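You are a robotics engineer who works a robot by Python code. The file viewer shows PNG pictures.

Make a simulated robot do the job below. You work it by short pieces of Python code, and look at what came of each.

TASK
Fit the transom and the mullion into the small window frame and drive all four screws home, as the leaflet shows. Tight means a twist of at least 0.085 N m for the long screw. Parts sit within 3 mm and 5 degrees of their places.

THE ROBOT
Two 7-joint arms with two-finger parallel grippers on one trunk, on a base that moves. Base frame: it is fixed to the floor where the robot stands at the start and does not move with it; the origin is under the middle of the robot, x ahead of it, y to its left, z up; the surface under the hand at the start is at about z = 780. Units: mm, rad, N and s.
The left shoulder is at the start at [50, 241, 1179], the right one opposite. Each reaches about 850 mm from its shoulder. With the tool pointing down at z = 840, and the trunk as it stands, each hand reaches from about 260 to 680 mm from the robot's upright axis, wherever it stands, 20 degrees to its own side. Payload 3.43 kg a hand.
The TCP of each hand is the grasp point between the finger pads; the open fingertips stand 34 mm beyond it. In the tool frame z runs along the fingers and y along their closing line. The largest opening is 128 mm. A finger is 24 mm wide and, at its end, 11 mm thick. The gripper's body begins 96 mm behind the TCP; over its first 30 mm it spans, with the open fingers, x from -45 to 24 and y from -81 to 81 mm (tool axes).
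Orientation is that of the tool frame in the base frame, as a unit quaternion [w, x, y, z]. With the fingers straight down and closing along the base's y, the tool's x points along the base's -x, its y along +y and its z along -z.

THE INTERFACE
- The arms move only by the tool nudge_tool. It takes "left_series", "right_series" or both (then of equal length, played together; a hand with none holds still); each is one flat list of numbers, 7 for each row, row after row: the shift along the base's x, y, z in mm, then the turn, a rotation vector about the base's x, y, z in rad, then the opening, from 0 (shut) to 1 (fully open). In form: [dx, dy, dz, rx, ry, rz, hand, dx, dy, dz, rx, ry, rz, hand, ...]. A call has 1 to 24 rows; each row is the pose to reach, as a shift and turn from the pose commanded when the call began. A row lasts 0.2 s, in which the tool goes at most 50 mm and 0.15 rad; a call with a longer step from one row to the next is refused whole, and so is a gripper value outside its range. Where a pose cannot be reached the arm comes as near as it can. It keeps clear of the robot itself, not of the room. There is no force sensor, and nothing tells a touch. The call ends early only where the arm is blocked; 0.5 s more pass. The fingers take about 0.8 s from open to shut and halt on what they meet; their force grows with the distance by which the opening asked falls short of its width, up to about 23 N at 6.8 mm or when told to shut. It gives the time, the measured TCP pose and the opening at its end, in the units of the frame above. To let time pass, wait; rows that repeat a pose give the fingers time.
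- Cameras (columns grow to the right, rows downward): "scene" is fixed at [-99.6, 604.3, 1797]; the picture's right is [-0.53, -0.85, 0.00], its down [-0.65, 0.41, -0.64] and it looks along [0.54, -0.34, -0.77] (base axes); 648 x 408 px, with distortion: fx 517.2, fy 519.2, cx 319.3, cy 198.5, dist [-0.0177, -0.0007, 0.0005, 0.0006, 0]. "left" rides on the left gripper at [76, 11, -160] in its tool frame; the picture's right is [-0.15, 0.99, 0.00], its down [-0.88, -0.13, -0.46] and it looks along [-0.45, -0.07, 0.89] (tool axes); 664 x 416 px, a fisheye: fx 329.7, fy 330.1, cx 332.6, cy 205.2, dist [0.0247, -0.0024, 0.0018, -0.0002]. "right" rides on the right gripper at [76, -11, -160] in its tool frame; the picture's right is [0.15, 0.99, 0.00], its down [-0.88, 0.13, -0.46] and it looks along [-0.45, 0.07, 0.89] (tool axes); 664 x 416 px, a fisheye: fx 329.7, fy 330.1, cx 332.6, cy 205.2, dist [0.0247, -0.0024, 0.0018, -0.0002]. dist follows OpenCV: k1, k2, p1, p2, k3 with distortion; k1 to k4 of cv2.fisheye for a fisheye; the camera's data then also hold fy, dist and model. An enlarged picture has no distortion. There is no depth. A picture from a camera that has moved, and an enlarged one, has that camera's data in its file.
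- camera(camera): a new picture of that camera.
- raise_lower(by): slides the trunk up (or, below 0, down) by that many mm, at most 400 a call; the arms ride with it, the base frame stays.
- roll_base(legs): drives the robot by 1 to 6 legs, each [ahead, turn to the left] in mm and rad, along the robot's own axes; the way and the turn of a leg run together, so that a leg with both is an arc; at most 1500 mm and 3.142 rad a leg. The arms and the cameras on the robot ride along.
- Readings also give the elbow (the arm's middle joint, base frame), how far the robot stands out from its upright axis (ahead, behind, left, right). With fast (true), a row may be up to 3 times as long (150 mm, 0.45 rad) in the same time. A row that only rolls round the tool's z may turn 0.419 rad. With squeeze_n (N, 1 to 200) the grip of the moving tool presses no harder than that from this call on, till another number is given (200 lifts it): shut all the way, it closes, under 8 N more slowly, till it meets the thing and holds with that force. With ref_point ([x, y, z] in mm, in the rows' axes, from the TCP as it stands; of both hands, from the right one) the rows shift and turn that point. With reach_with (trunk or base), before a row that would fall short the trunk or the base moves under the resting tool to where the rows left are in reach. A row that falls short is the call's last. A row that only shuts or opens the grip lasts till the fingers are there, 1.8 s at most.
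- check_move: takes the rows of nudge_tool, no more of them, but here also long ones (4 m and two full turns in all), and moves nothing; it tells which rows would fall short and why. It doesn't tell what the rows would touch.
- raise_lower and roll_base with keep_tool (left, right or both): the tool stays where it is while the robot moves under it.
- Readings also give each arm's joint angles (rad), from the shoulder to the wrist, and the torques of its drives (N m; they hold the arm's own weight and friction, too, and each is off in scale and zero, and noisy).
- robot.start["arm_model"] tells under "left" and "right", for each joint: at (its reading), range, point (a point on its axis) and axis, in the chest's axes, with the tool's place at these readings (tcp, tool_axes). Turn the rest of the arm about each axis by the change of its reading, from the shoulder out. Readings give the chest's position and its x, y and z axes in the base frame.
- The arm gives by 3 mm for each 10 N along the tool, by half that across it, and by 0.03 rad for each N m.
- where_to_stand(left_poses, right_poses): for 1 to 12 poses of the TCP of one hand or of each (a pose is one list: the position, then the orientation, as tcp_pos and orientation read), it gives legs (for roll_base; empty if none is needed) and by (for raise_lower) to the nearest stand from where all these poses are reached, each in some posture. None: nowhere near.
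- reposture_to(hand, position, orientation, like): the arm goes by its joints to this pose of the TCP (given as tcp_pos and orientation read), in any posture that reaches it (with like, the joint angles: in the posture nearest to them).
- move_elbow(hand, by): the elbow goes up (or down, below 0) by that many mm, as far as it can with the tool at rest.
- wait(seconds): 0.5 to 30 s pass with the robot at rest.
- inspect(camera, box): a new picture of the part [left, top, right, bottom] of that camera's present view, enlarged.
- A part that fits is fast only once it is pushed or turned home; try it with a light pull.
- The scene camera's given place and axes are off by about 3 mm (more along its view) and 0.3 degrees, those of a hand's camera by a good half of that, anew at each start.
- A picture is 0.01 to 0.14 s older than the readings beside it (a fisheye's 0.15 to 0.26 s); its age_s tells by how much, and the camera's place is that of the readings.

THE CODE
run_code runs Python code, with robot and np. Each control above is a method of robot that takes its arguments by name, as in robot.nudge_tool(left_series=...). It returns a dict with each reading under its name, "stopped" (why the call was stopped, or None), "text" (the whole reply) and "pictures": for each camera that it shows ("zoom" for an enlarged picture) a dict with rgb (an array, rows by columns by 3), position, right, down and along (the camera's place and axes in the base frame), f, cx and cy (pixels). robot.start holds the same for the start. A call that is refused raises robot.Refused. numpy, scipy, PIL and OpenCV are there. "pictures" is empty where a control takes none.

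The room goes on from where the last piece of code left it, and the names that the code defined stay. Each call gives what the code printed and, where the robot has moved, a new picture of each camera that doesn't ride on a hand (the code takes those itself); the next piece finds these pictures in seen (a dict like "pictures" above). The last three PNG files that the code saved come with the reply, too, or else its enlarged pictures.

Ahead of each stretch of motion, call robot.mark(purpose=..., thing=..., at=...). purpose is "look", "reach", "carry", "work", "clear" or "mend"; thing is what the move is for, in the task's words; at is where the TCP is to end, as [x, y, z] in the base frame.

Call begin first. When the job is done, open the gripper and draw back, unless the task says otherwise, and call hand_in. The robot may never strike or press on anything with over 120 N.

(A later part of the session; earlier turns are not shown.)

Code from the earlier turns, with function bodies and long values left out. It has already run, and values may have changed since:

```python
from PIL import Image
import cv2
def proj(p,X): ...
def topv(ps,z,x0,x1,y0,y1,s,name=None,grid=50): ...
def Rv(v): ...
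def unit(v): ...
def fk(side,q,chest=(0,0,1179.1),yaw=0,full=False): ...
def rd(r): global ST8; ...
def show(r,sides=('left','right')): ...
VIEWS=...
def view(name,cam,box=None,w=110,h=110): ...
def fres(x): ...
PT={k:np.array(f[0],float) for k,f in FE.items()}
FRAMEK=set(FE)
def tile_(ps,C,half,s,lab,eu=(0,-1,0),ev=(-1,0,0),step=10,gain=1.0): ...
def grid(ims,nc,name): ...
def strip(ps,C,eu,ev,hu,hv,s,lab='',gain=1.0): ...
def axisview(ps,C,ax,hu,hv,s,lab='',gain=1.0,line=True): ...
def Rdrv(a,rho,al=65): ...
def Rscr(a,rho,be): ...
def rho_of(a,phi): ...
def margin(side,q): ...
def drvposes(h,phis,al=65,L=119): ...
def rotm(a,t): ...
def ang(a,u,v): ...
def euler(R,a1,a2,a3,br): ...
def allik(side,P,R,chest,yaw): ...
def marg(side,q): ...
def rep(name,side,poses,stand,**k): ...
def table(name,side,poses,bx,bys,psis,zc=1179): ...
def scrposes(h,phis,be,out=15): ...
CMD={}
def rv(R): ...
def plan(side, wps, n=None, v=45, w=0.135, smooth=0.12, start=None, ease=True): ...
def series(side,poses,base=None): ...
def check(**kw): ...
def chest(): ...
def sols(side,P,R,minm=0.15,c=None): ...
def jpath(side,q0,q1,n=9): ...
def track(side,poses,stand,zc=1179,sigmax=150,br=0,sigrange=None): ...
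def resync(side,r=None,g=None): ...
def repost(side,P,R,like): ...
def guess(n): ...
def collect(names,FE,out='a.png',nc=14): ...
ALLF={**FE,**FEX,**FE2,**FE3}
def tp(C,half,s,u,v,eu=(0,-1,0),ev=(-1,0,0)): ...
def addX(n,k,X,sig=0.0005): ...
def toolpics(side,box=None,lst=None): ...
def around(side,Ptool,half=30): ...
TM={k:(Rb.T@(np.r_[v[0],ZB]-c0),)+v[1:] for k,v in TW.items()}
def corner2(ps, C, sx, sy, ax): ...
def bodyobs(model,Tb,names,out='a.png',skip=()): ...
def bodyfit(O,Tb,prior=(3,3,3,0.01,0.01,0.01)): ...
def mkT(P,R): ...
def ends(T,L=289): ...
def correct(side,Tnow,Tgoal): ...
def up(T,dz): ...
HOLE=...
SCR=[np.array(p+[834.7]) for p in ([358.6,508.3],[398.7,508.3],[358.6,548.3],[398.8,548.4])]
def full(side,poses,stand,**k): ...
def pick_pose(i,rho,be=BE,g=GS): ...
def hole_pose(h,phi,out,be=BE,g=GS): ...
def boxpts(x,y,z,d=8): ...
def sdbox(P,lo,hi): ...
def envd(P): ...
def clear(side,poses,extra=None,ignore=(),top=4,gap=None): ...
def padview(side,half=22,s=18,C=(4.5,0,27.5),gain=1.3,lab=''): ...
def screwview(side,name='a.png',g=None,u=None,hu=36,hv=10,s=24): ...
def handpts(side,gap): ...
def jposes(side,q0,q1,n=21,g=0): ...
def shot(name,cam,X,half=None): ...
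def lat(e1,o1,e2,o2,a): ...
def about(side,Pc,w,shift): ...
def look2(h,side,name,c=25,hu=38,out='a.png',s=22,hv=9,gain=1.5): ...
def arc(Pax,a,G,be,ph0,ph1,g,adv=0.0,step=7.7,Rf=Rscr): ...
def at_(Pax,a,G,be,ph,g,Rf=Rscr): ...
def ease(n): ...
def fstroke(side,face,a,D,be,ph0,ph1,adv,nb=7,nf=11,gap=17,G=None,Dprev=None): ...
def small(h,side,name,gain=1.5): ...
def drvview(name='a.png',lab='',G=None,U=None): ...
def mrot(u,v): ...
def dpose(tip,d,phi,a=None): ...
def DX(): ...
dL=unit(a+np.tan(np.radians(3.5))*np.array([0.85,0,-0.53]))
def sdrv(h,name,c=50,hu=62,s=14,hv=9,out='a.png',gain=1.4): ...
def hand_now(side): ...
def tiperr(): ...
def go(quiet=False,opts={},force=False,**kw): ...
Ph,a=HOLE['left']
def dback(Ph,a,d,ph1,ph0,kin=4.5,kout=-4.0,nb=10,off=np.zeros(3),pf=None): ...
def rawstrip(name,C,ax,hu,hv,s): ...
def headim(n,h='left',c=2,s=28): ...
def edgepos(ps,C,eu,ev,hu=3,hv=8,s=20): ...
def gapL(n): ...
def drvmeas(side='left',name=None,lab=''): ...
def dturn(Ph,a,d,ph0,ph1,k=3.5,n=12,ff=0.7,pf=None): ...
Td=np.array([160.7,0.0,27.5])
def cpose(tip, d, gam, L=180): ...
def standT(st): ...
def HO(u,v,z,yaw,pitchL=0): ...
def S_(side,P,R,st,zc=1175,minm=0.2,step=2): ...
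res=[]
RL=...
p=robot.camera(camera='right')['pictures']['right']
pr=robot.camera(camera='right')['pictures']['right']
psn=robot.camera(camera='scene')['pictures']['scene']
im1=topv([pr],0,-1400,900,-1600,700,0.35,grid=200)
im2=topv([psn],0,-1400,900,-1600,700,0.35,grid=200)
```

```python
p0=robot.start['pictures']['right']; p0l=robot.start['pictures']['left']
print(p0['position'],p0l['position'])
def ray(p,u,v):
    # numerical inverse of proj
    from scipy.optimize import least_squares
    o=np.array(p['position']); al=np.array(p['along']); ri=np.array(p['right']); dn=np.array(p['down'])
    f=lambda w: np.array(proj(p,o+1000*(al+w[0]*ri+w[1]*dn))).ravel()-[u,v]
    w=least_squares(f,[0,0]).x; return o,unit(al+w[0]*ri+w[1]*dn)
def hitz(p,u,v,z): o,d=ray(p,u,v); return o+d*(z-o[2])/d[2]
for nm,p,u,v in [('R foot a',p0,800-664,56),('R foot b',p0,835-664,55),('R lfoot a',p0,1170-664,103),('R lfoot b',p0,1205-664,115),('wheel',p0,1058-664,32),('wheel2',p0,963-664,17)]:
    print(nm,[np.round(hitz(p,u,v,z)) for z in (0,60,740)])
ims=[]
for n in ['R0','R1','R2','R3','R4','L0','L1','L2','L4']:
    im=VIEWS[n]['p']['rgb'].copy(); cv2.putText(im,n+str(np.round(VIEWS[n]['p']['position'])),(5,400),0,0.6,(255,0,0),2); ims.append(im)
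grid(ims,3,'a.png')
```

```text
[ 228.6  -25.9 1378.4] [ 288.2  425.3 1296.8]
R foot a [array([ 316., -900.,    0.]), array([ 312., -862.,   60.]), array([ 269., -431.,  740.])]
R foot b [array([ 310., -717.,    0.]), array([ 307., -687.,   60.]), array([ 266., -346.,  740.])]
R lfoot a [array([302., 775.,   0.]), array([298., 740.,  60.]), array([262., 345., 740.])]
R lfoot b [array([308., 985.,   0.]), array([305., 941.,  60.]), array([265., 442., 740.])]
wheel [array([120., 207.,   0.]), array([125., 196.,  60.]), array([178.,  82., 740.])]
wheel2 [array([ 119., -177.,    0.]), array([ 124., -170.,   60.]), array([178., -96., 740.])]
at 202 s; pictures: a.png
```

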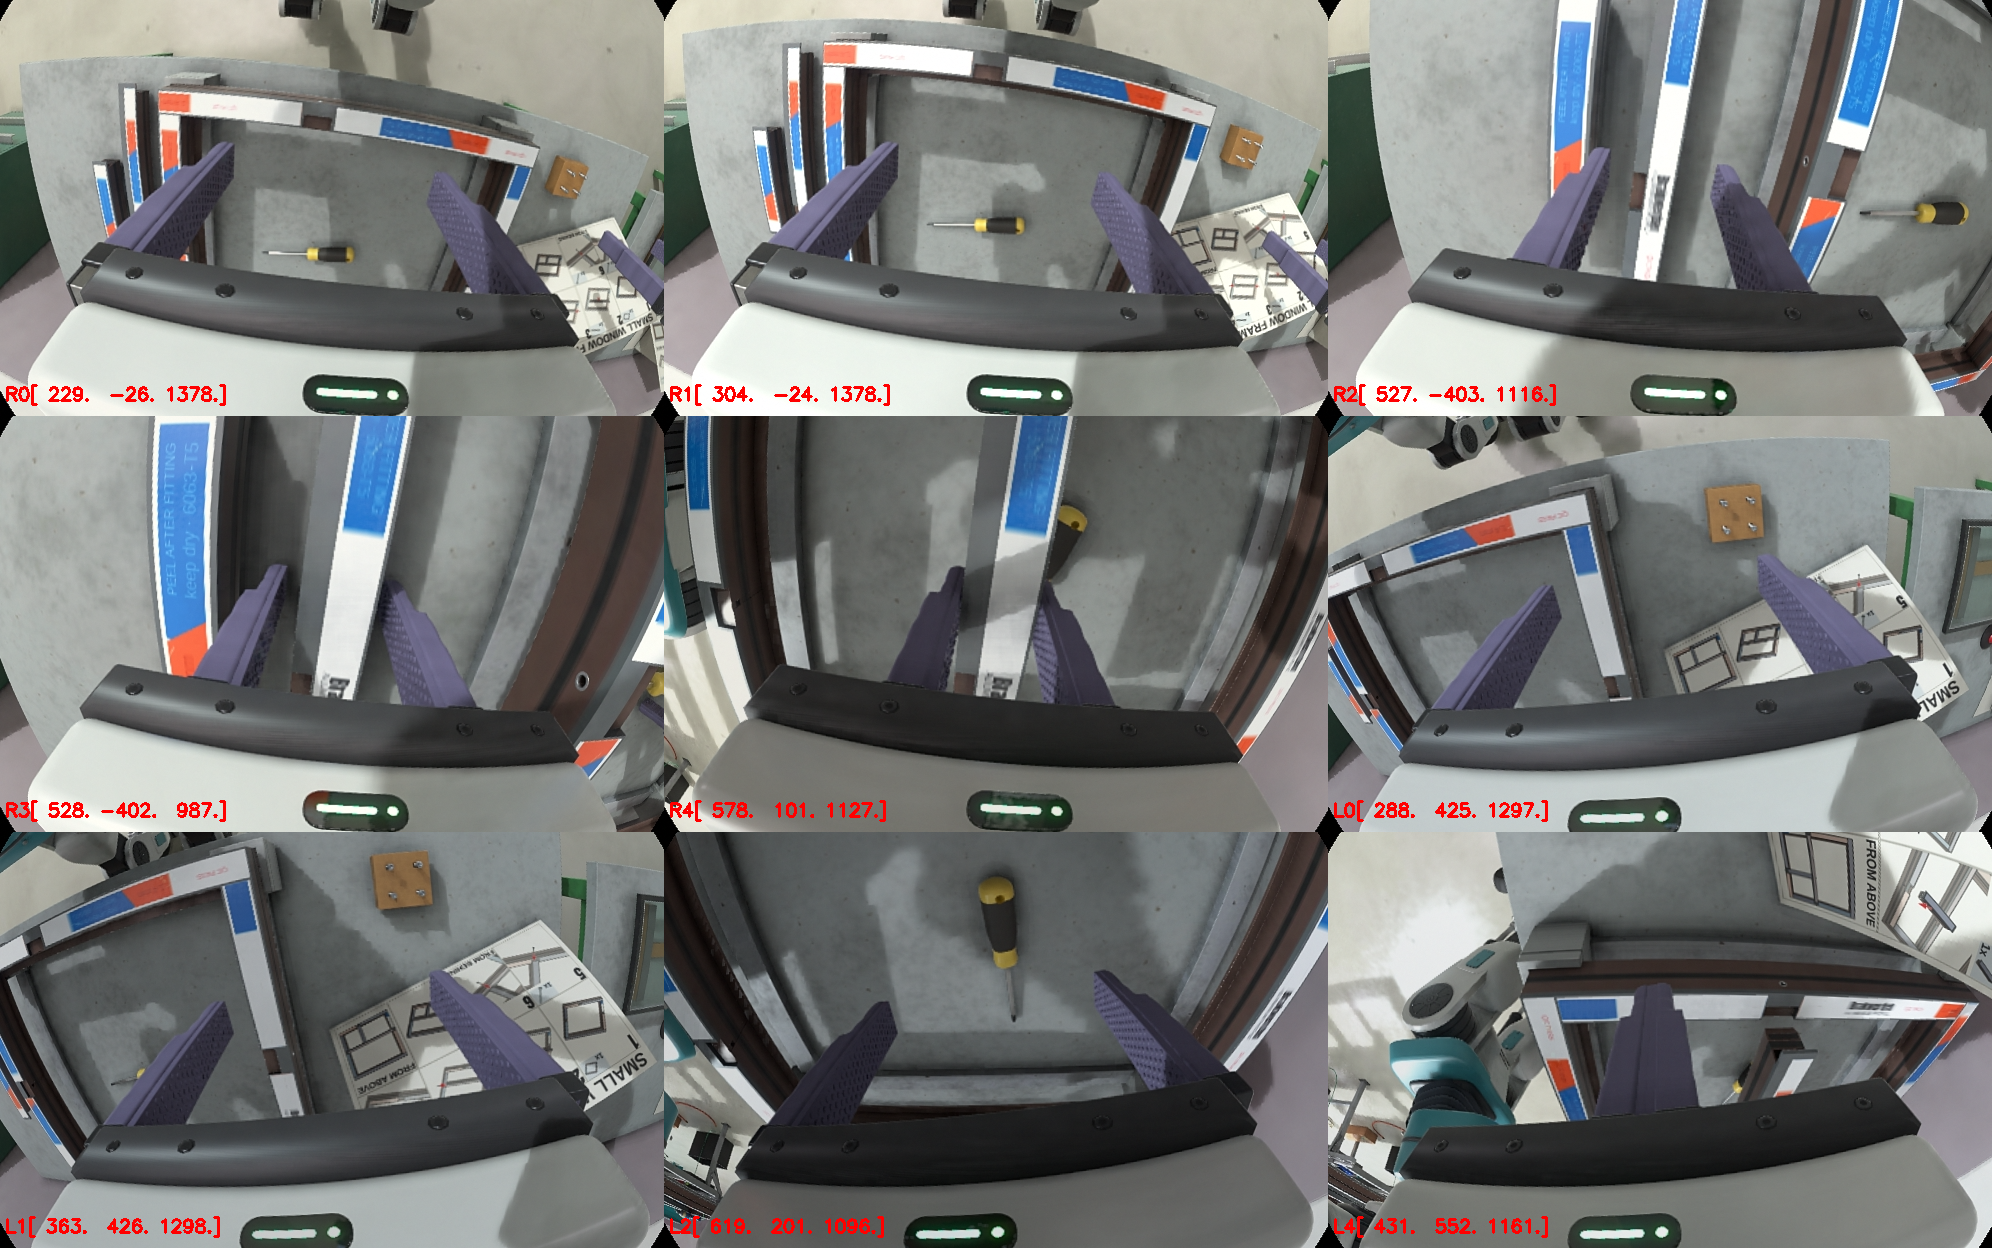

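```python
ims=[]
for n in ['R0','R1','R2']:
    im=VIEWS[n]['p']['rgb'][0:300,0:130]; im=cv2.resize(im,None,fx=4,fy=4,interpolation=cv2.INTER_CUBIC); im=(255*(im/255.)**(1/1.5)).astype(np.uint8).copy()
    for k in range(0,300,20): cv2.line(im,(0,k*4),(8,k*4),(255,0,0),1); cv2.putText(im,str(k),(10,k*4+4),0,0.4,(255,0,0),1)
    for k in range(0,130,20): cv2.line(im,(k*4,0),(k*4,8),(255,0,0),1); cv2.putText(im,str(k),(k*4-8,20),0,0.4,(255,0,0),1)
    ims.append(im)
grid(ims,3,'a.png')
c_=(np.array([75,-300,1175.]),np.radians(40))
for q in ([-0.55,0.6,0.78,1.38,-0.77,1.63,-1.74],[-0.77,0.81,0.59,1.38,-0.45,1.47,-1.96],[-0.53,0.6,0.58,1.59,-0.78,1.34,-1.72]):
    print(np.round(fk('right',q,*c_,True)[2]).tolist())
```

```text
[[227.0, -403.0, 1175.0], [268.0, -453.0, 1175.0], [271.0, -519.0, 1110.0], [298.0, -671.0, 956.0], [390.0, -691.0, 927.0], [590.0, -703.0, 893.0], [590.0, -648.0, 893.0]]
[[227.0, -403.0, 1175.0], [268.0, -453.0, 1175.0], [277.0, -533.0, 1129.0], [317.0, -715.0, 1016.0], [404.0, -723.0, 971.0], [591.0, -702.0, 894.0], [591.0, -647.0, 893.0]]
[[227.0, -403.0, 1175.0], [268.0, -453.0, 1175.0], [272.0, -518.0, 1109.0], [301.0, -665.0, 951.0], [395.0, -657.0, 923.0], [591.0, -610.0, 894.0], [591.0, -555.0, 894.0]]
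at 202 s; pictures: a.png
```

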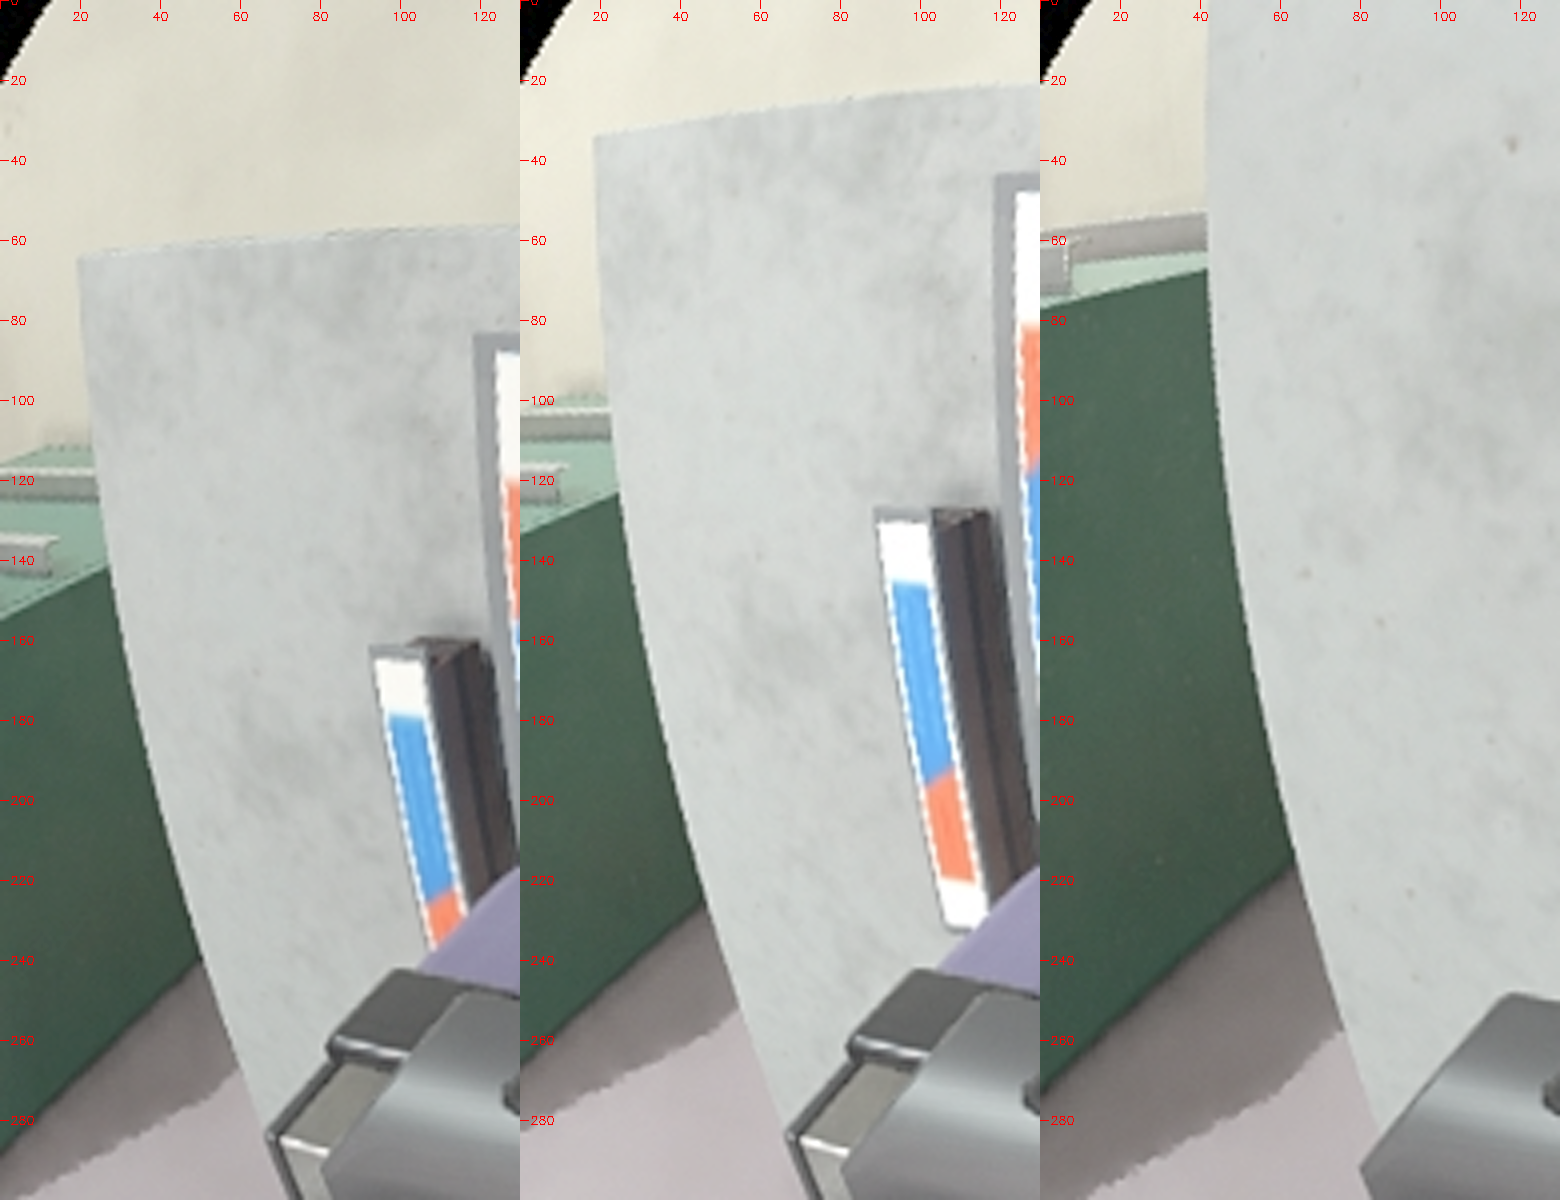

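```python
A=[];b=[]
for n,pts in [('R0',[(0,155),(26,142.5)]),('R1',[(0,134),(24,123)]),('R2',[(0,77),(42,66.5)])]:
    for u,v in pts:
        o,d=ray(VIEWS[n]['p'],u,v); nrm=unit([-d[1],d[0],0])[:2]; A.append(nrm); b.append(nrm@o[:2]); last=(o,d)
xy=np.linalg.lstsq(np.array(A),np.array(b),rcond=None)[0]; print('cabinet corner',xy)
for n,(u,v) in [('R0',(0,155)),('R2',(0,77))]:
    o,d=ray(VIEWS[n]['p'],u,v); print(n,np.round(o+d*(xy[1]-o[1])/d[1]))
print('table corner',hitz(VIEWS['R0']['p'],20,64,780))
```

```text
cabinet corner [  594.2644 -1168.391 ]
R0 [  592. -1168.   609.]
R2 [  595. -1168.   565.]
table corner [ 269.2477 -765.3187  780.    ]
at 202 s; pictures: none, as the robot has not moved
```

```python
def toW(st,P,R): T=standT(st); return T[:3,:3]@P+T[:3,3],T[:3,:3]@R
def toRob(st,P,R): T=np.linalg.inv(standT(st)); return T[:3,:3]@P+T[:3,3],T[:3,:3]@R
st0=(75.5,0,0)
(PLr,RLr),_=HO(490,60,1050,50,0); PLp,RLp=toW(st0,PLr,RLr)
xw=np.array([-1.,0,0]); zw=np.array([0,0,-1.]); Rpick=np.array([xw,np.cross(zw,xw),zw]).T
Ppre=SCR[1]+[0,0,175]
Pr_,Rr_=toW(st0,*toRob((75.5,0,90),Ppre,Rpick)); print(Pr_,Rr_)
w0=dpose(Ph+1*a,dL,19); w1=dpose(Ph-12*a,dL,19)
rowsL=[w0,dpose(Ph-6*a,dL,19),w1]
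wA=(w1[0]+[-45,0,85],w1[1],0)
Rmid=Rv(rv(RLp@w1[1].T)*0.5)@w1[1]; print('turn',np.round(rv(RLp@w1[1].T),2),np.linalg.norm(rv(RLp@w1[1].T)))
rowsL+=plan('left',[wA,((wA[0]+PLp)/2+[-30,0,45],Rmid,0),(PLp,RLp,0)],start=w1,n=21,smooth=0.08)
rowsR=[tuple(CMD['right'])]*2+plan('right',[(Pr_,Rr_,24/128)],n=12)
rowsR+= [rowsR[-1]]*(len(rowsL)-len(rowsR))
print(max(np.linalg.norm(rv(B[1]@A[1].T)) for A,B in zip(rowsL[:-1],rowsL[1:])),max(np.linalg.norm(B[0]-A[0]) for A,B in zip(rowsL[:-1],rowsL[1:])))
clear('left',rowsL[3:],extra=DX(),gap=32,top=5); clear('right',rowsR)
for P,R,g in rowsL[::3]: print(np.round(P),np.round(P+R@Td),np.round(R[:,2],2))
c=check(left=rowsL,right=rowsR)
```

```text
[ 412.5121  499.2494 1009.7   ] [[-0.9996  0.0274  0.    ]
 [ 0.0274  0.9996  0.    ]
 [ 0.      0.     -1.    ]]
turn [-2.14  0.73  1.51] 2.7195537340913645
0.15040422475082335 37.9157364215106
[((15.6, 0), ('shaft', 'railL')), ((35.5, 0), ('finger', 'leaflet')), ((39.9, 0), ('handle', 'leaflet')), ((53.5, 0), ('shaft', 'transom')), ((56.4, 0), ('collar', 'leaflet'))]
[((76.7, 10), ('finger', 'railL')), ((95.3, 10), ('finger', 'railF')), ((123.1, 4), ('finger', 'transom')), ((124.4, 11), ('finger', 'postFL'))]
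[574. 497. 920.] [590. 336. 893.] [ 0.33  0.02 -0.95]
[560. 510. 946.] [576. 349. 920.] [ 0.33  0.02 -0.95]
[ 527.  468. 1017.] [ 565.  309. 1021.] [ 0.27 -0.13 -0.95]
[ 523.  393. 1040.] [ 601.  259. 1089.] [ 0.22 -0.4  -0.89]
[ 519.  319. 1062.] [ 633.  232. 1140.] [ 0.26 -0.63 -0.73]
[ 526.  244. 1068.] [ 664.  218. 1151.] [ 0.36 -0.78 -0.51]
[ 542.  169. 1061.] [ 688.  206. 1124.] [ 0.51 -0.81 -0.28]
[ 558.   95. 1053.] [ 693.  183. 1077.] [ 0.69 -0.72 -0.07]
right hand would fall short: row 8, 9, 10, 11, 12, 13, 14, 15, 16, 17, 18, 19, 20, 21, 22, 23, 24 (row 8: the arm would meet the robot's body; short by 28.0 mm and 0.07 rad; no clear posture reaches the last pose from here; with reach_with the robot looks for a place from which the rows are in reach)
at 202 s; pictures: scene
```

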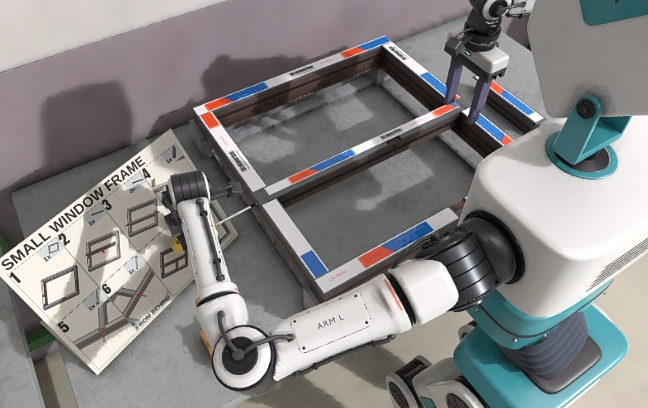

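```python
def standT(st): return mkT([st[0],st[1],0],Rv(np.array([0,0,np.radians(st[2])])))
Pr_,Rr_=toW(st0,*toRob((75.5,0,90),Ppre,Rpick)); print(Pr_,Rr_)
rowsL=[w0,dpose(Ph-6*a,dL,19),w1]+plan('left',[wA,((wA[0]+PLp)/2+[-30,0,45],Rmid,0),(PLp,RLp,0)],start=w1,n=21,smooth=0.10)
rowsR=[tuple(CMD['right'])]*2+plan('right',[(Pr_,Rr_,24/128)],n=10)
rowsR+= [rowsR[-1]]*(len(rowsL)-len(rowsR))
print(max(np.linalg.norm(rv(B[1]@A[1].T)) for A,B in zip(rowsL[:-1],rowsL[1:])))
clear('right',rowsR)
c=check(left=rowsL,right=rowsR)
```

```text
[ 583.8 -323.2 1009.7] [[-0.  1.  0.]
 [ 1.  0.  0.]
 [ 0.  0. -1.]]
0.15040422475082335
[((70.7, 10), ('finger', 'railR')), ((80.8, 8), ('finger', 'transom')), ((145.1, 1), ('finger', 'railF')), ((179.0, 3), ('finger', 'postFR'))]
every row is in reach
at 202 s; pictures: scene
```

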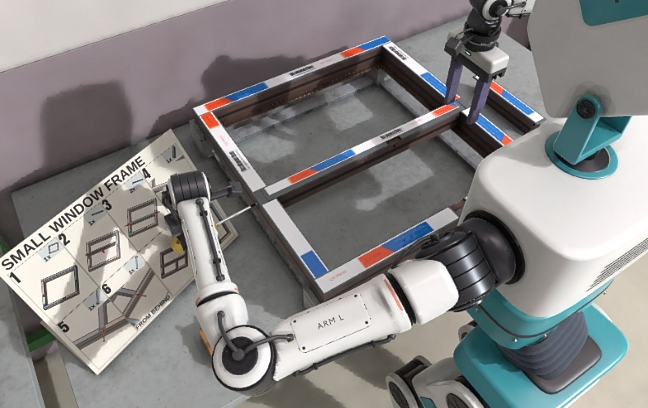

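```python
robot.mark(purpose='clear',thing='screwdriver out of the left screw',at=[float(v) for v in PLp])
r=go(left=rowsL,right=rowsR,opts=dict(fast=True))
show(r)
im=headim('S54'); Image.fromarray(im).save('a.png'); print(gapL('S54'))
m=drvmeas(name='b.png'); print({k:float(v) for k,v in m.items()})
```

```text
left t 208.0 pos [566.1, 59.7, 1052.2] err [ 0.6 -0.3  2.2] [-0.0071 -0.0049 -0.001 ] gap 32.1 q [0.805, 0.977, -1.185, 2.302, 2.754, 0.531, 3.028] tq [7.49, 2.46, 7.15, 4.11, -0.79, -0.42, -0.19] elbow [267.0, 488.1, 1038.7] chest [75.8, -0.5, 1167.3]
right t 208.0 pos [583.3, -320.9, 1009.3] err [-0.5  2.3 -0.4] [-0.0014 -0.0014 -0.0028] gap 24.0 q [1.834, 0.908, -1.703, 1.508, -1.415, 1.656, -0.972] tq [12.5, -1.89, 7.23, -1.02, 0.01, -0.19, 0.09] elbow [325.0, -472.2, 1219.2] chest [75.8, -0.5, 1167.3]
t 208.0 stopped None base [75.5, 3.5, -0.002] chest [75.8, -0.5, 1167.3]
left [566.1, 59.7, 1052.2] [0.644, 0.638, 0.298, 0.299] gap 32.1 q [0.805, 0.977, -1.185, 2.302, 2.754, 0.531, 3.028] tq [7.49, 2.46, 7.15, 4.11, -0.79, -0.42, -0.19] elbow [267.0, 488.1, 1038.7]
right [583.3, -320.9, 1009.3] [0.001, 0.708, 0.706, 0.0] gap 24.0 q [1.834, 0.908, -1.703, 1.508, -1.415, 1.656, -0.972] tq [12.5, -1.89, 7.23, -1.02, 0.01, -0.19, 0.09] elbow [325.0, -472.2, 1219.2]
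(np.float64(309.87), np.float64(299.57), np.float64(10.3))
{'ty': 2.09, 'slope': 0.0207, 'vb': -2.03, 'vc': -0.21, 'wb': 27.1, 'wc': 24.41, 'sb': -75.89, 'sc': 6.5}
at 208 s; pictures: scene, a.png, b.png
```

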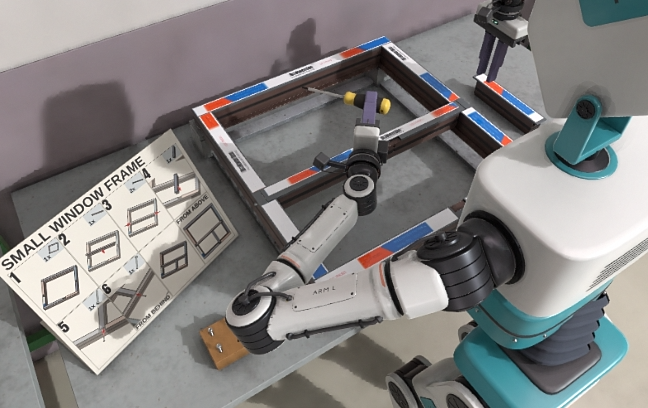

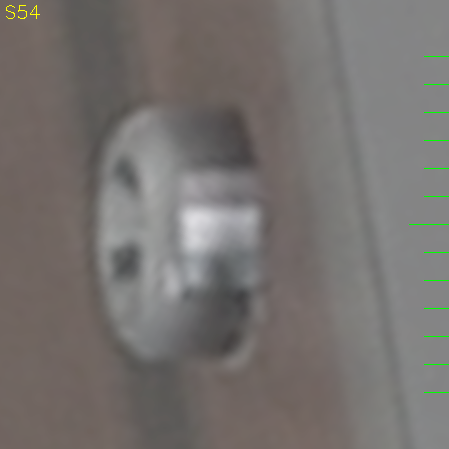

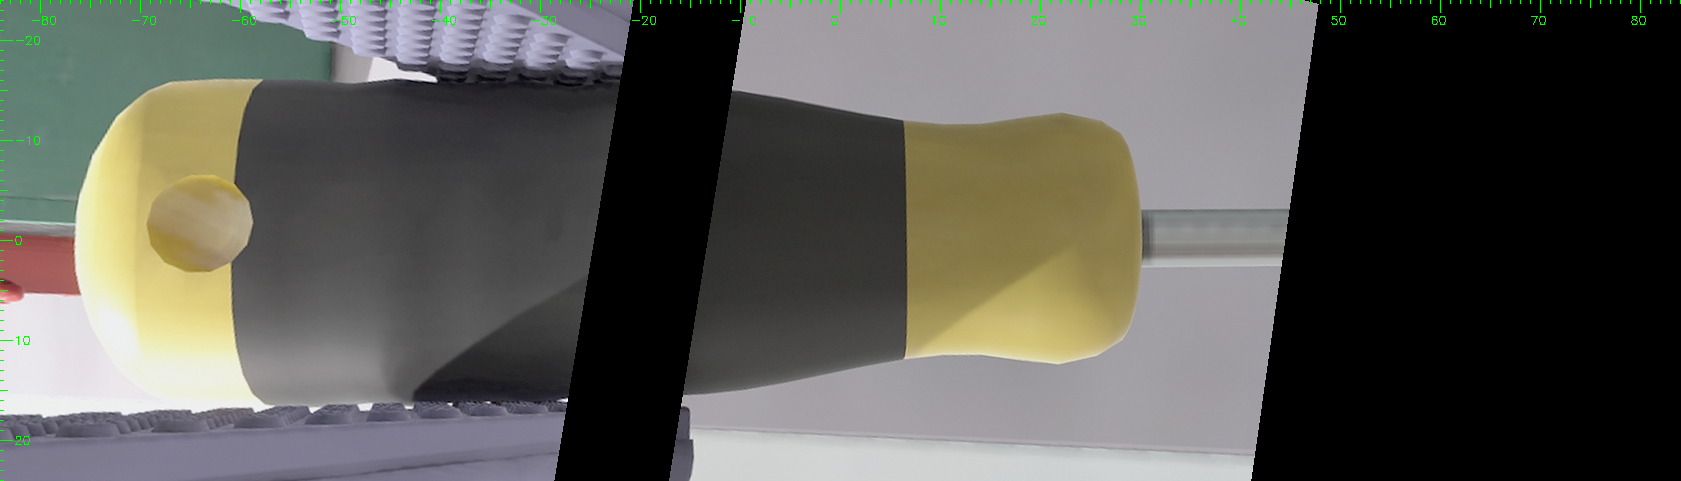

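```python
H=hand_now('left'); RH,PH=H[:3,:3],H[:3,3]
pss=shot('S55','scene',[PH+RH@[x,0,30] for x in (-10,60,130)])
im=strip(pss,PH+RH@[60,0,30],RH[:,0],RH[:,2],115,50,7,'tool x-60, z-30',1.3); Image.fromarray(im).save('a.png')
print(list(PT.keys())); print(list(ALLF.keys()))
```

```text
['fR1', 'fR2', 'fB1', 'fB2', 'fr1', 'fr2', 'lB1', 'lB2', 'rR1', 'rR2', 'rB1', 'rB2', 'rb1', 'rb2', 'lR1', 'lR2', 'blk0', 'blk1', 'blk2', 'blk3', 'lf1', 'lf2', 'lf3', 'tip', 'hang', 'holeF', 'tR1', 'tR2', 'tB1', 'tB2', 'mB1', 'mB2', 'rW1', 'rW2', 'lW1', 'lW2', 'lW3', 'lW4', 'fW1', 'fW2', 'fW3', 'fW4', 'holeR']
['fR1', 'fR2', 'fB1', 'fB2', 'fr1', 'fr2', 'lB1', 'lB2', 'rR1', 'rR2', 'rB1', 'rB2', 'rb1', 'rb2', 'lR1', 'lR2', 'rW1', 'rW2', 'lW1', 'lW2', 'lW3', 'lW4', 'fW1', 'fW2', 'fW3', 'fW4', 'tR1', 'tR2', 'tB1', 'tB2', 'mB1', 'mB2']
at 208 s; pictures: a.png
```

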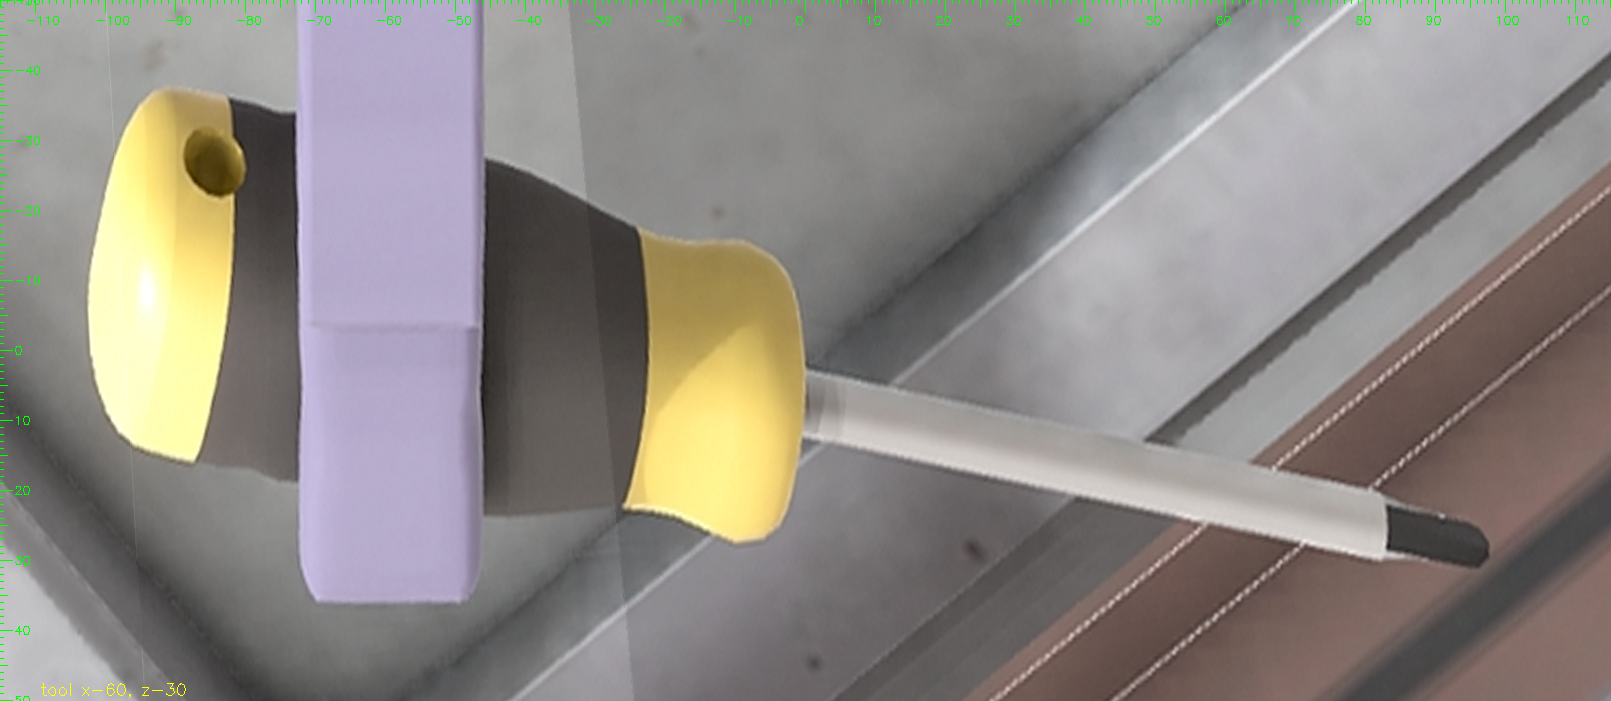

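```python
Td=np.array([157.8,-0.5,58.8]); Ud=unit([0.977,-0.004,0.214]); G2=np.array([0,0,24.2]); U2=Ud.copy()
print(FRAMEK); print(list(ALLF.items())[:2]); print(TM)
FM={k:(PT[k].copy(),ALLF[k][1],ALLF[k][2],(ALLF[k][3] if len(ALLF[k])>3 else None)) for k in FRAMEK if k in ALLF}
view('S56','scene',[180,25,590,330])
```

```text
{'rR1', 'rB1', 'lW2', 'rb1', 'lW1', 'fW1', 'fW2', 'lB2', 'rR2', 'lB1', 'fW3', 'lW4', 'lR2', 'fW4', 'fB1', 'fR1', 'rB2', 'fB2', 'rW1', 'fr2', 'fR2', 'fr1', 'rW2', 'lW3', 'lR1', 'rb2'}
[('fR1', ([314, 234.5, 913.5], 1, -1)), ('fR2', ([341.5, 234.5, 913.5], -1, -1))]
{'tW1': (array([-279.9159,   18.0374,    0.    ]), 1, -1, 'tape'), 'tW2': (array([-280.0324,   -6.2124,    0.    ]), 1, 1, 'tape'), 'tR1': (array([-220.0429,   15.6847,    0.    ]), 1, -1, 'lab'), 'tR2': (array([-220.1814,   -3.6861,    0.    ]), 1, 1, 'lab'), 'tB1': (array([-44.6212,  15.5123,   0.    ]), -1, -1, 'lab'), 'tB2': (array([-44.6384,  -4.1614,   0.    ]), -1, 1, 'lab'), 'tW3': (array([280.1   ,  18.0374,   0.    ]), -1, -1, 'tape2'), 'tW4': (array([280.1   ,  -6.2124,   0.    ]), -1, 1, 'tape2')}
at 208 s; pictures: 917_zoom.png, 918_zoom.png, 919_zoom.png
```

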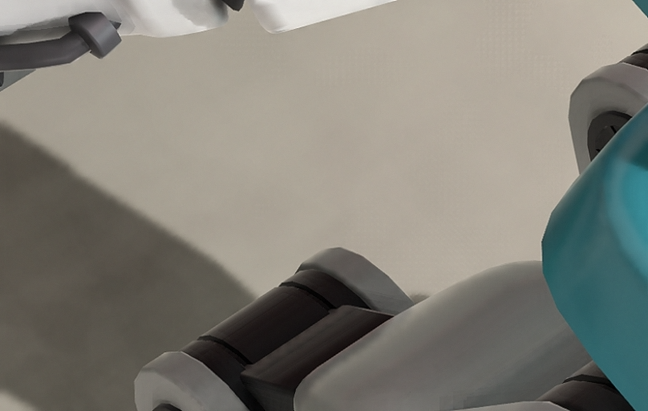

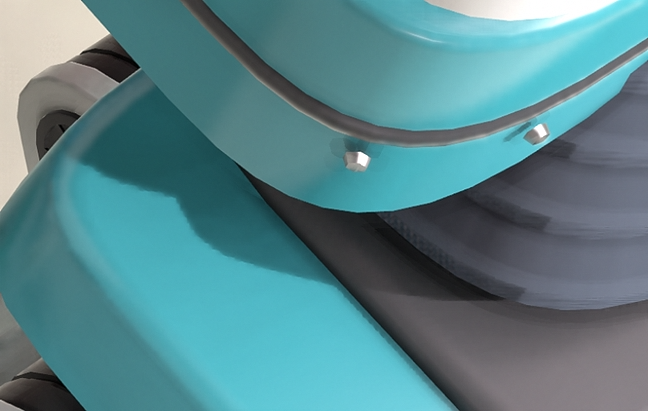

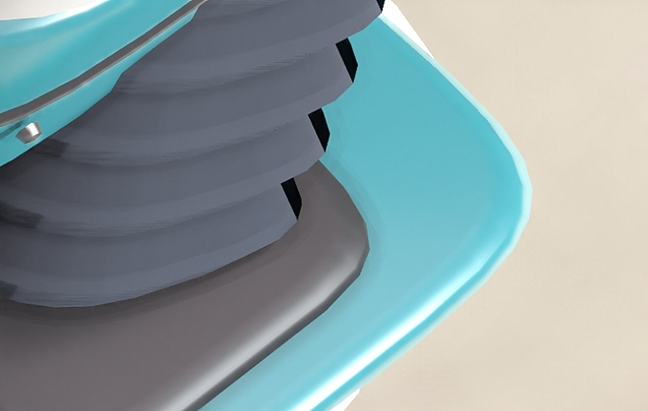

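```python
FM={k:(PT[k].copy(),ALLF[k][1],ALLF[k][2],(ALLF[k][3] if len(ALLF[k])>3 else 'lab')) for k in FRAMEK if k in ALLF}
def framefit(name,TF0,out='a.png',thr=0.35):
    O=bodyobs(FM,TF0,[name],out)
    X=np.array([o[2][:2] for o in O]); C=np.array([o[4][:2] for o in O]); keep=np.ones(len(O),bool); c0=np.array([600,28.])
    for it in range(6):
        A=np.vstack([np.c_[np.ones(len(X)),np.zeros(len(X)),-(X[:,1]-c0[1])],np.c_[np.zeros(len(X)),np.ones(len(X)),(X[:,0]-c0[0])]]); b=np.r_[C[:,0]-X[:,0],C[:,1]-X[:,1]]
        w=np.r_[keep,keep]; x=np.linalg.lstsq(A[w],b[w],rcond=None)[0]; e=np.hypot(*(A@x-b).reshape(2,-1)); keep=e<max(thr,np.median(e)*2.5)
    print('dx,dy,yaw',np.round(x,4),[(o[1],round(float(v),2)) for o,v in zip(O,e)])
    T=np.eye(4); T[:3,:3]=Rv([0,0,x[2]]); T[:2,3]=c0+x[:2]-T[:2,:2]@c0; return T
T0=np.eye(4); T0[:2,3]=[0.3,1.5]
TF=framefit('S56',T0)
HOLE0={'left':np.array([589.0,337.8,893.4])}
print({k:np.round(PT[k],2) for k in ('holeR','holeF','lW1','lW2','lW3','lW4','rW1','rW2')})
print(TF)
```

```text
dx,dy,yaw [0.0054 0.8585 0.0004] [('rB1', 0.27), ('lW2', 0.11), ('rb1', 0.21), ('lW1', 0.13), ('fW1', 0.12), ('fW2', 0.12), ('lW4', 0.08), ('fB1', 0.1), ('fR1', 0.06), ('rB2', 0.22), ('fB2', 0.11), ('rW1', 0.13), ('fR2', 0.07), ('rW2', 0.06), ('lW3', 0.03), ('lR1', 0.04), ('rb2', 0.27)]
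{'holeR': array([ 589.69, -281.09,  892.13]), 'holeF': array([308.94, -32.34, 893.73]), 'lW1': array([566.57, 335.59, 909.88]), 'lW2': array([566.6 , 301.55, 909.88]), 'lW3': array([610.61, 335.65, 909.89]), 'lW4': array([610.66, 301.61, 909.89]), 'rW1': array([ 567.26, -244.82,  909.87]), 'rW2': array([ 567.24, -278.92,  909.88])}
[[ 1.     -0.0004  0.      0.018 ]
 [ 0.0004  1.      0.      0.5894]
 [ 0.      0.      1.      0.    ]
 [ 0.      0.      0.      1.    ]]
at 208 s; pictures: a.png
```

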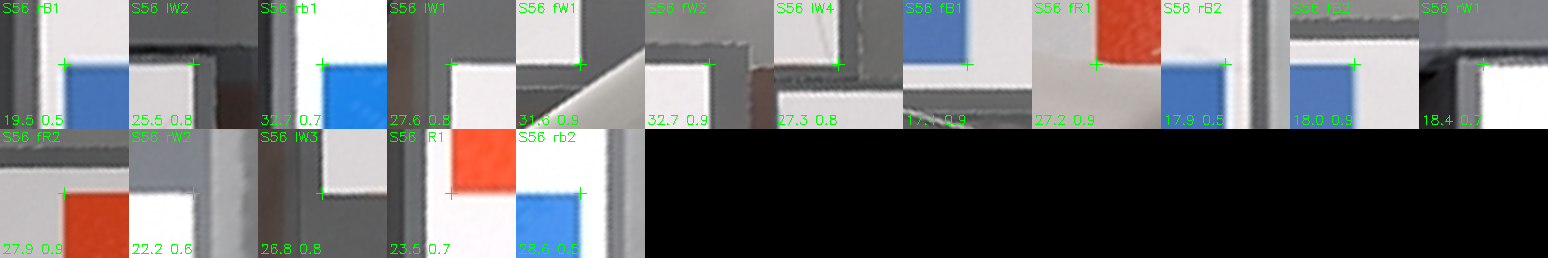

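```python
HREF={'right':np.array([589.2,-282.2,893.4]),'front':np.array([309.0,-32.1,893.4]),'left':np.array([589.0,338.4,893.4])}
def sethole(TF):
    for h,P in HREF.items(): HOLE[h]=(TF[:3,:3]@P+TF[:3,3],HOLE[h][1])
sethole(TF); PR,aR=HOLE['right']; print(HOLE)
def sweep(side,st_a,st_b,n=19):
    P,R=toRob(st_a,*CMD[side][:2]); return [toW(tuple(np.array(st_a)*(1-s)+s*np.array(st_b)),P,R)+(CMD[side][2],) for s in np.linspace(0,1,n)]
clear('left',sweep('left',st0,(75.5,0,90)),extra=DX(),gap=32); clear('right',sweep('right',st0,(75.5,0,90)))
def roll(legs,**k):
    r=robot.roll_base(legs=legs,**k); rd(r); show(r); print([l for l in r['text'].split('\n') if l.split(':')[0] not in r][:6])
    for s in ('left','right'): resync(s)
    return r
robot.mark(purpose='reach',thing='second screw, in the block',at=[float(v) for v in Ppre])
r=roll([[0,float(np.pi/2+0.002)]])
```

```text
{'left': (array([588.8661, 339.2535, 893.4   ]), array([ 0.0012, -1.    ,  0.    ])), 'right': (array([ 589.3445, -281.3463,  893.4   ]), array([-0.0012,  1.    ,  0.    ])), 'front': (array([309.0324, -31.372 , 893.4   ]), array([1.    , 0.0012, 0.    ])), 'rear': (array([609.4, -31.9, 893.4]), array([-1.    , -0.0012,  0.    ]))}
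[((74.0, 8), ('body', 'railF')), ((74.0, 8), ('body', 'railL')), ((88.0, 2), ('wrist', 'railF')), ((88.6, 3), ('wrist', 'railL'))]
[((65.7, 1), ('finger', 'railR')), ((65.7, 2), ('finger', 'transom')), ((65.7, 12), ('finger', 'railL')), ((120.1, 13), ('finger', 'leaflet'))]
t 214.6 stopped stopped in leg 1: the robot was blocked (the scanner: something stands in the base's way); the commanded pose is now the measured one base [74.9, -0.3, 0.75] chest [75.6, -0.4, 1167.5]
left [393.3, 378.2, 1052.6] [0.489, 0.486, 0.511, 0.514] gap 31.8 q [0.799, 0.977, -1.182, 2.3, 2.754, 0.527, 3.025] tq [7.52, 2.27, 7.28, 4.27, -0.71, -0.32, -0.21] elbow [-118.4, 488.1, 1041.7]
right [667.5, 109.6, 1010.8] [0.001, 0.4, 0.917, 0.001] gap 24.0 q [1.833, 0.909, -1.703, 1.508, -1.417, 1.655, -0.974] tq [12.9, -1.42, 7.35, -0.84, 0.0, -0.15, 0.13] elbow [581.1, -178.6, 1216.8]
[]
at 215 s; pictures: scene
```

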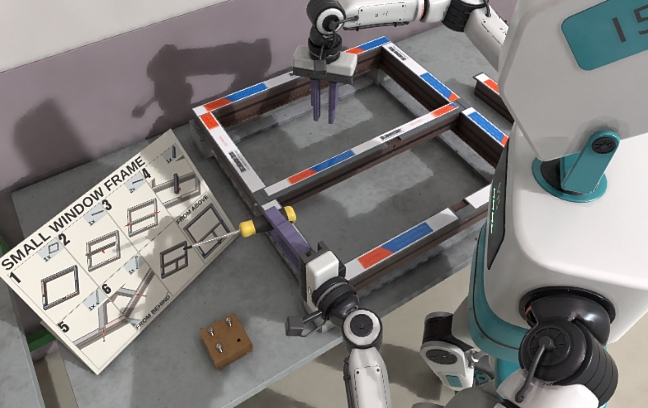

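```python
robot.mark(purpose='reach',thing='second screw, in the block',at=[350.,455.,1010.])
r=roll([[-55,0],[-15,float(np.pi/2-0.75)]])
```

```text
t 217.9 stopped None base [28.0, -51.9, 1.563] chest [28.5, -51.7, 1166.3]
left [-28.3, 437.6, 1051.1] [0.246, 0.244, 0.661, 0.666] gap 31.8 q [0.798, 0.976, -1.182, 2.299, 2.752, 0.527, 3.023] tq [7.73, 2.63, 7.39, 4.23, -0.7, -0.39, -0.18] elbow [-455.9, 141.7, 1042.2]
right [354.3, 454.0, 1009.3] [0.0, 0.005, 1.0, 0.001] gap 24.0 q [1.833, 0.911, -1.703, 1.51, -1.417, 1.655, -0.974] tq [12.9, -1.87, 7.53, -0.82, 0.02, -0.17, 0.12] elbow [504.3, 194.8, 1216.7]
[]
at 218 s; pictures: scene
```

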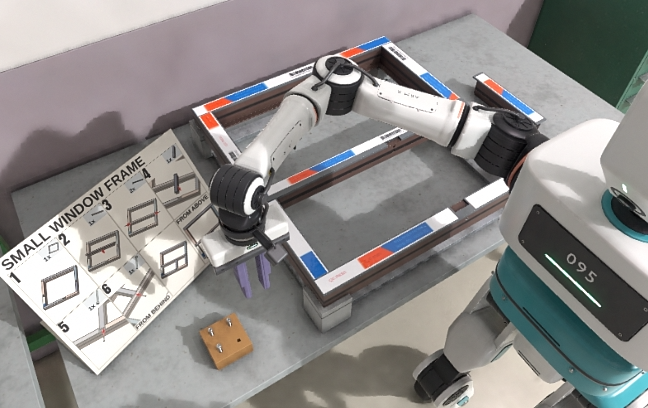

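```python
CMD['right'][2]=24/128
Pg=SCR[1]+[0,0,29]; Ph_=Pg+[0,0,32]
rows=plan('right',[(Ph_+[0,0,40],Rpick,24/128),(Ph_,Rpick,24/128)],n=6)
clear('right',rows)
robot.mark(purpose='reach',thing='second screw, in the block',at=[float(v) for v in Pg])
r=go(right=rows)
psr=shot('R57','right',[SCR[1],SCR[1]+[-40,40,0]],half=45)
im=topv(psr,836.5,340,425,485,570,10,grid=10).copy()
for i in (1,2,3): cv2.circle(im,(int((570-SCR[i][1])*10),int((425-SCR[i][0])*10)),45,(255,0,0),1)
Image.fromarray(im).save('a.png'); print(hand_now('right')[:3,3]-Ph_)
```

```text
[((25.8, 5), ('finger', 'scr1')), ((27.7, 5), ('finger', 'scr3')), ((36.4, 5), ('finger', 'scr2')), ((47.7, 5), ('finger', 'block'))]
right t 219.5 pos [399.6, 508.2, 894.3] err [ 0.9 -0.1 -1.4] [-0.006 -0.002 -0.002] gap 24.0 q [1.597, 0.813, -1.74, 1.176, -1.494, 1.443, -1.22] tq [14.91, 0.32, 6.93, -0.15, -0.06, -0.18, 0.16] elbow [481.7, 221.7, 1170.0] chest [28.6, -51.8, 1166.3]
[ 1.0124 -0.4444 -0.4279]
at 220 s; pictures: scene, a.png
```

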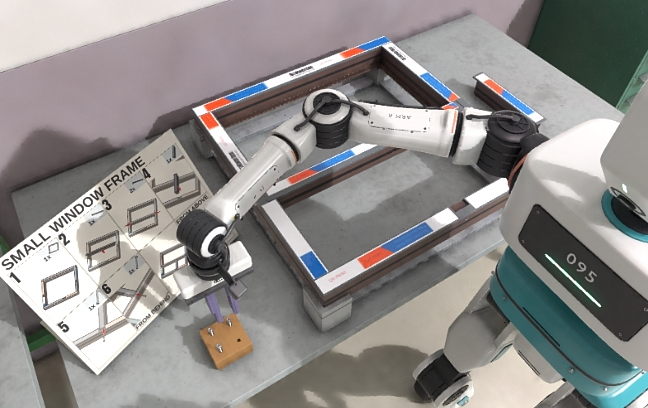

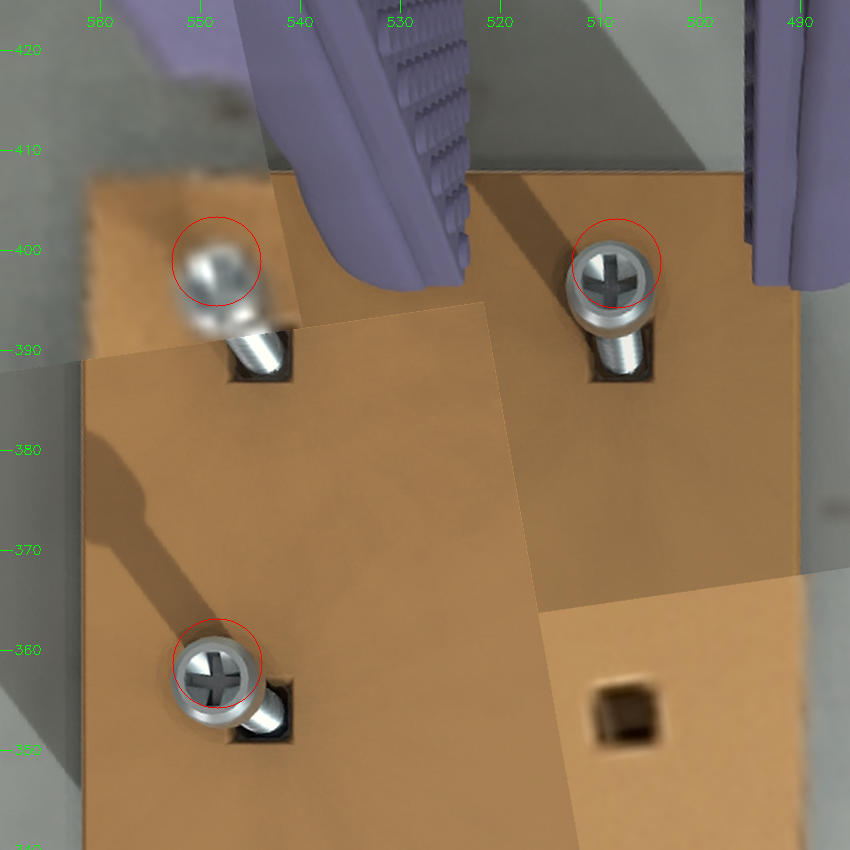

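```python
Pg=SCR[1]+[-2.2,0.7,29.3]
rows=plan('right',[(Pg,Rpick,24/128)],n=3)+[(Pg,Rpick,0)]
robot.mark(purpose='reach',thing='second screw, in the block',at=[float(v) for v in Pg])
r=go(right=rows)
H=hand_now('right'); print(H[:3,3]-Pg, np.linalg.inv(H)@np.r_[SCR[1],1])
ps=toolpics('right',lst=[around('right',[0,0,35],34)])
im,ev=axisview(ps,[0,0,35.],[0,0,1.],30,16,20,'right',1.3)
pss=shot('S58','scene',[SCR[1]]); im2,ev2=axisview(pss,SCR[1],[0,0,-1.],30,16,20,'scene',1.3); grid([im,im2],1,'a.png'); print(ev,ev2)
```

```text
right t 221.0 pos [397.6, 508.7, 864.9] err [ 1.1 -0.3  0.9] [-0.004 -0.002  0.   ] gap 8.4 q [1.539, 0.798, -1.745, 1.157, -1.51, 1.386, -1.22] tq [15.0, 0.15, 6.92, -0.34, 0.03, -0.11, 0.12] elbow [480.3, 223.8, 1155.6] chest [28.6, -51.8, 1166.3]
[ 1.0153 -0.9505  0.8481] [-1.1561  0.4057 30.1475  1.    ]
[ 0.1538  0.9881 -0.    ] [0.1874 0.9823 0.    ]
at 221 s; pictures: scene, a.png
```

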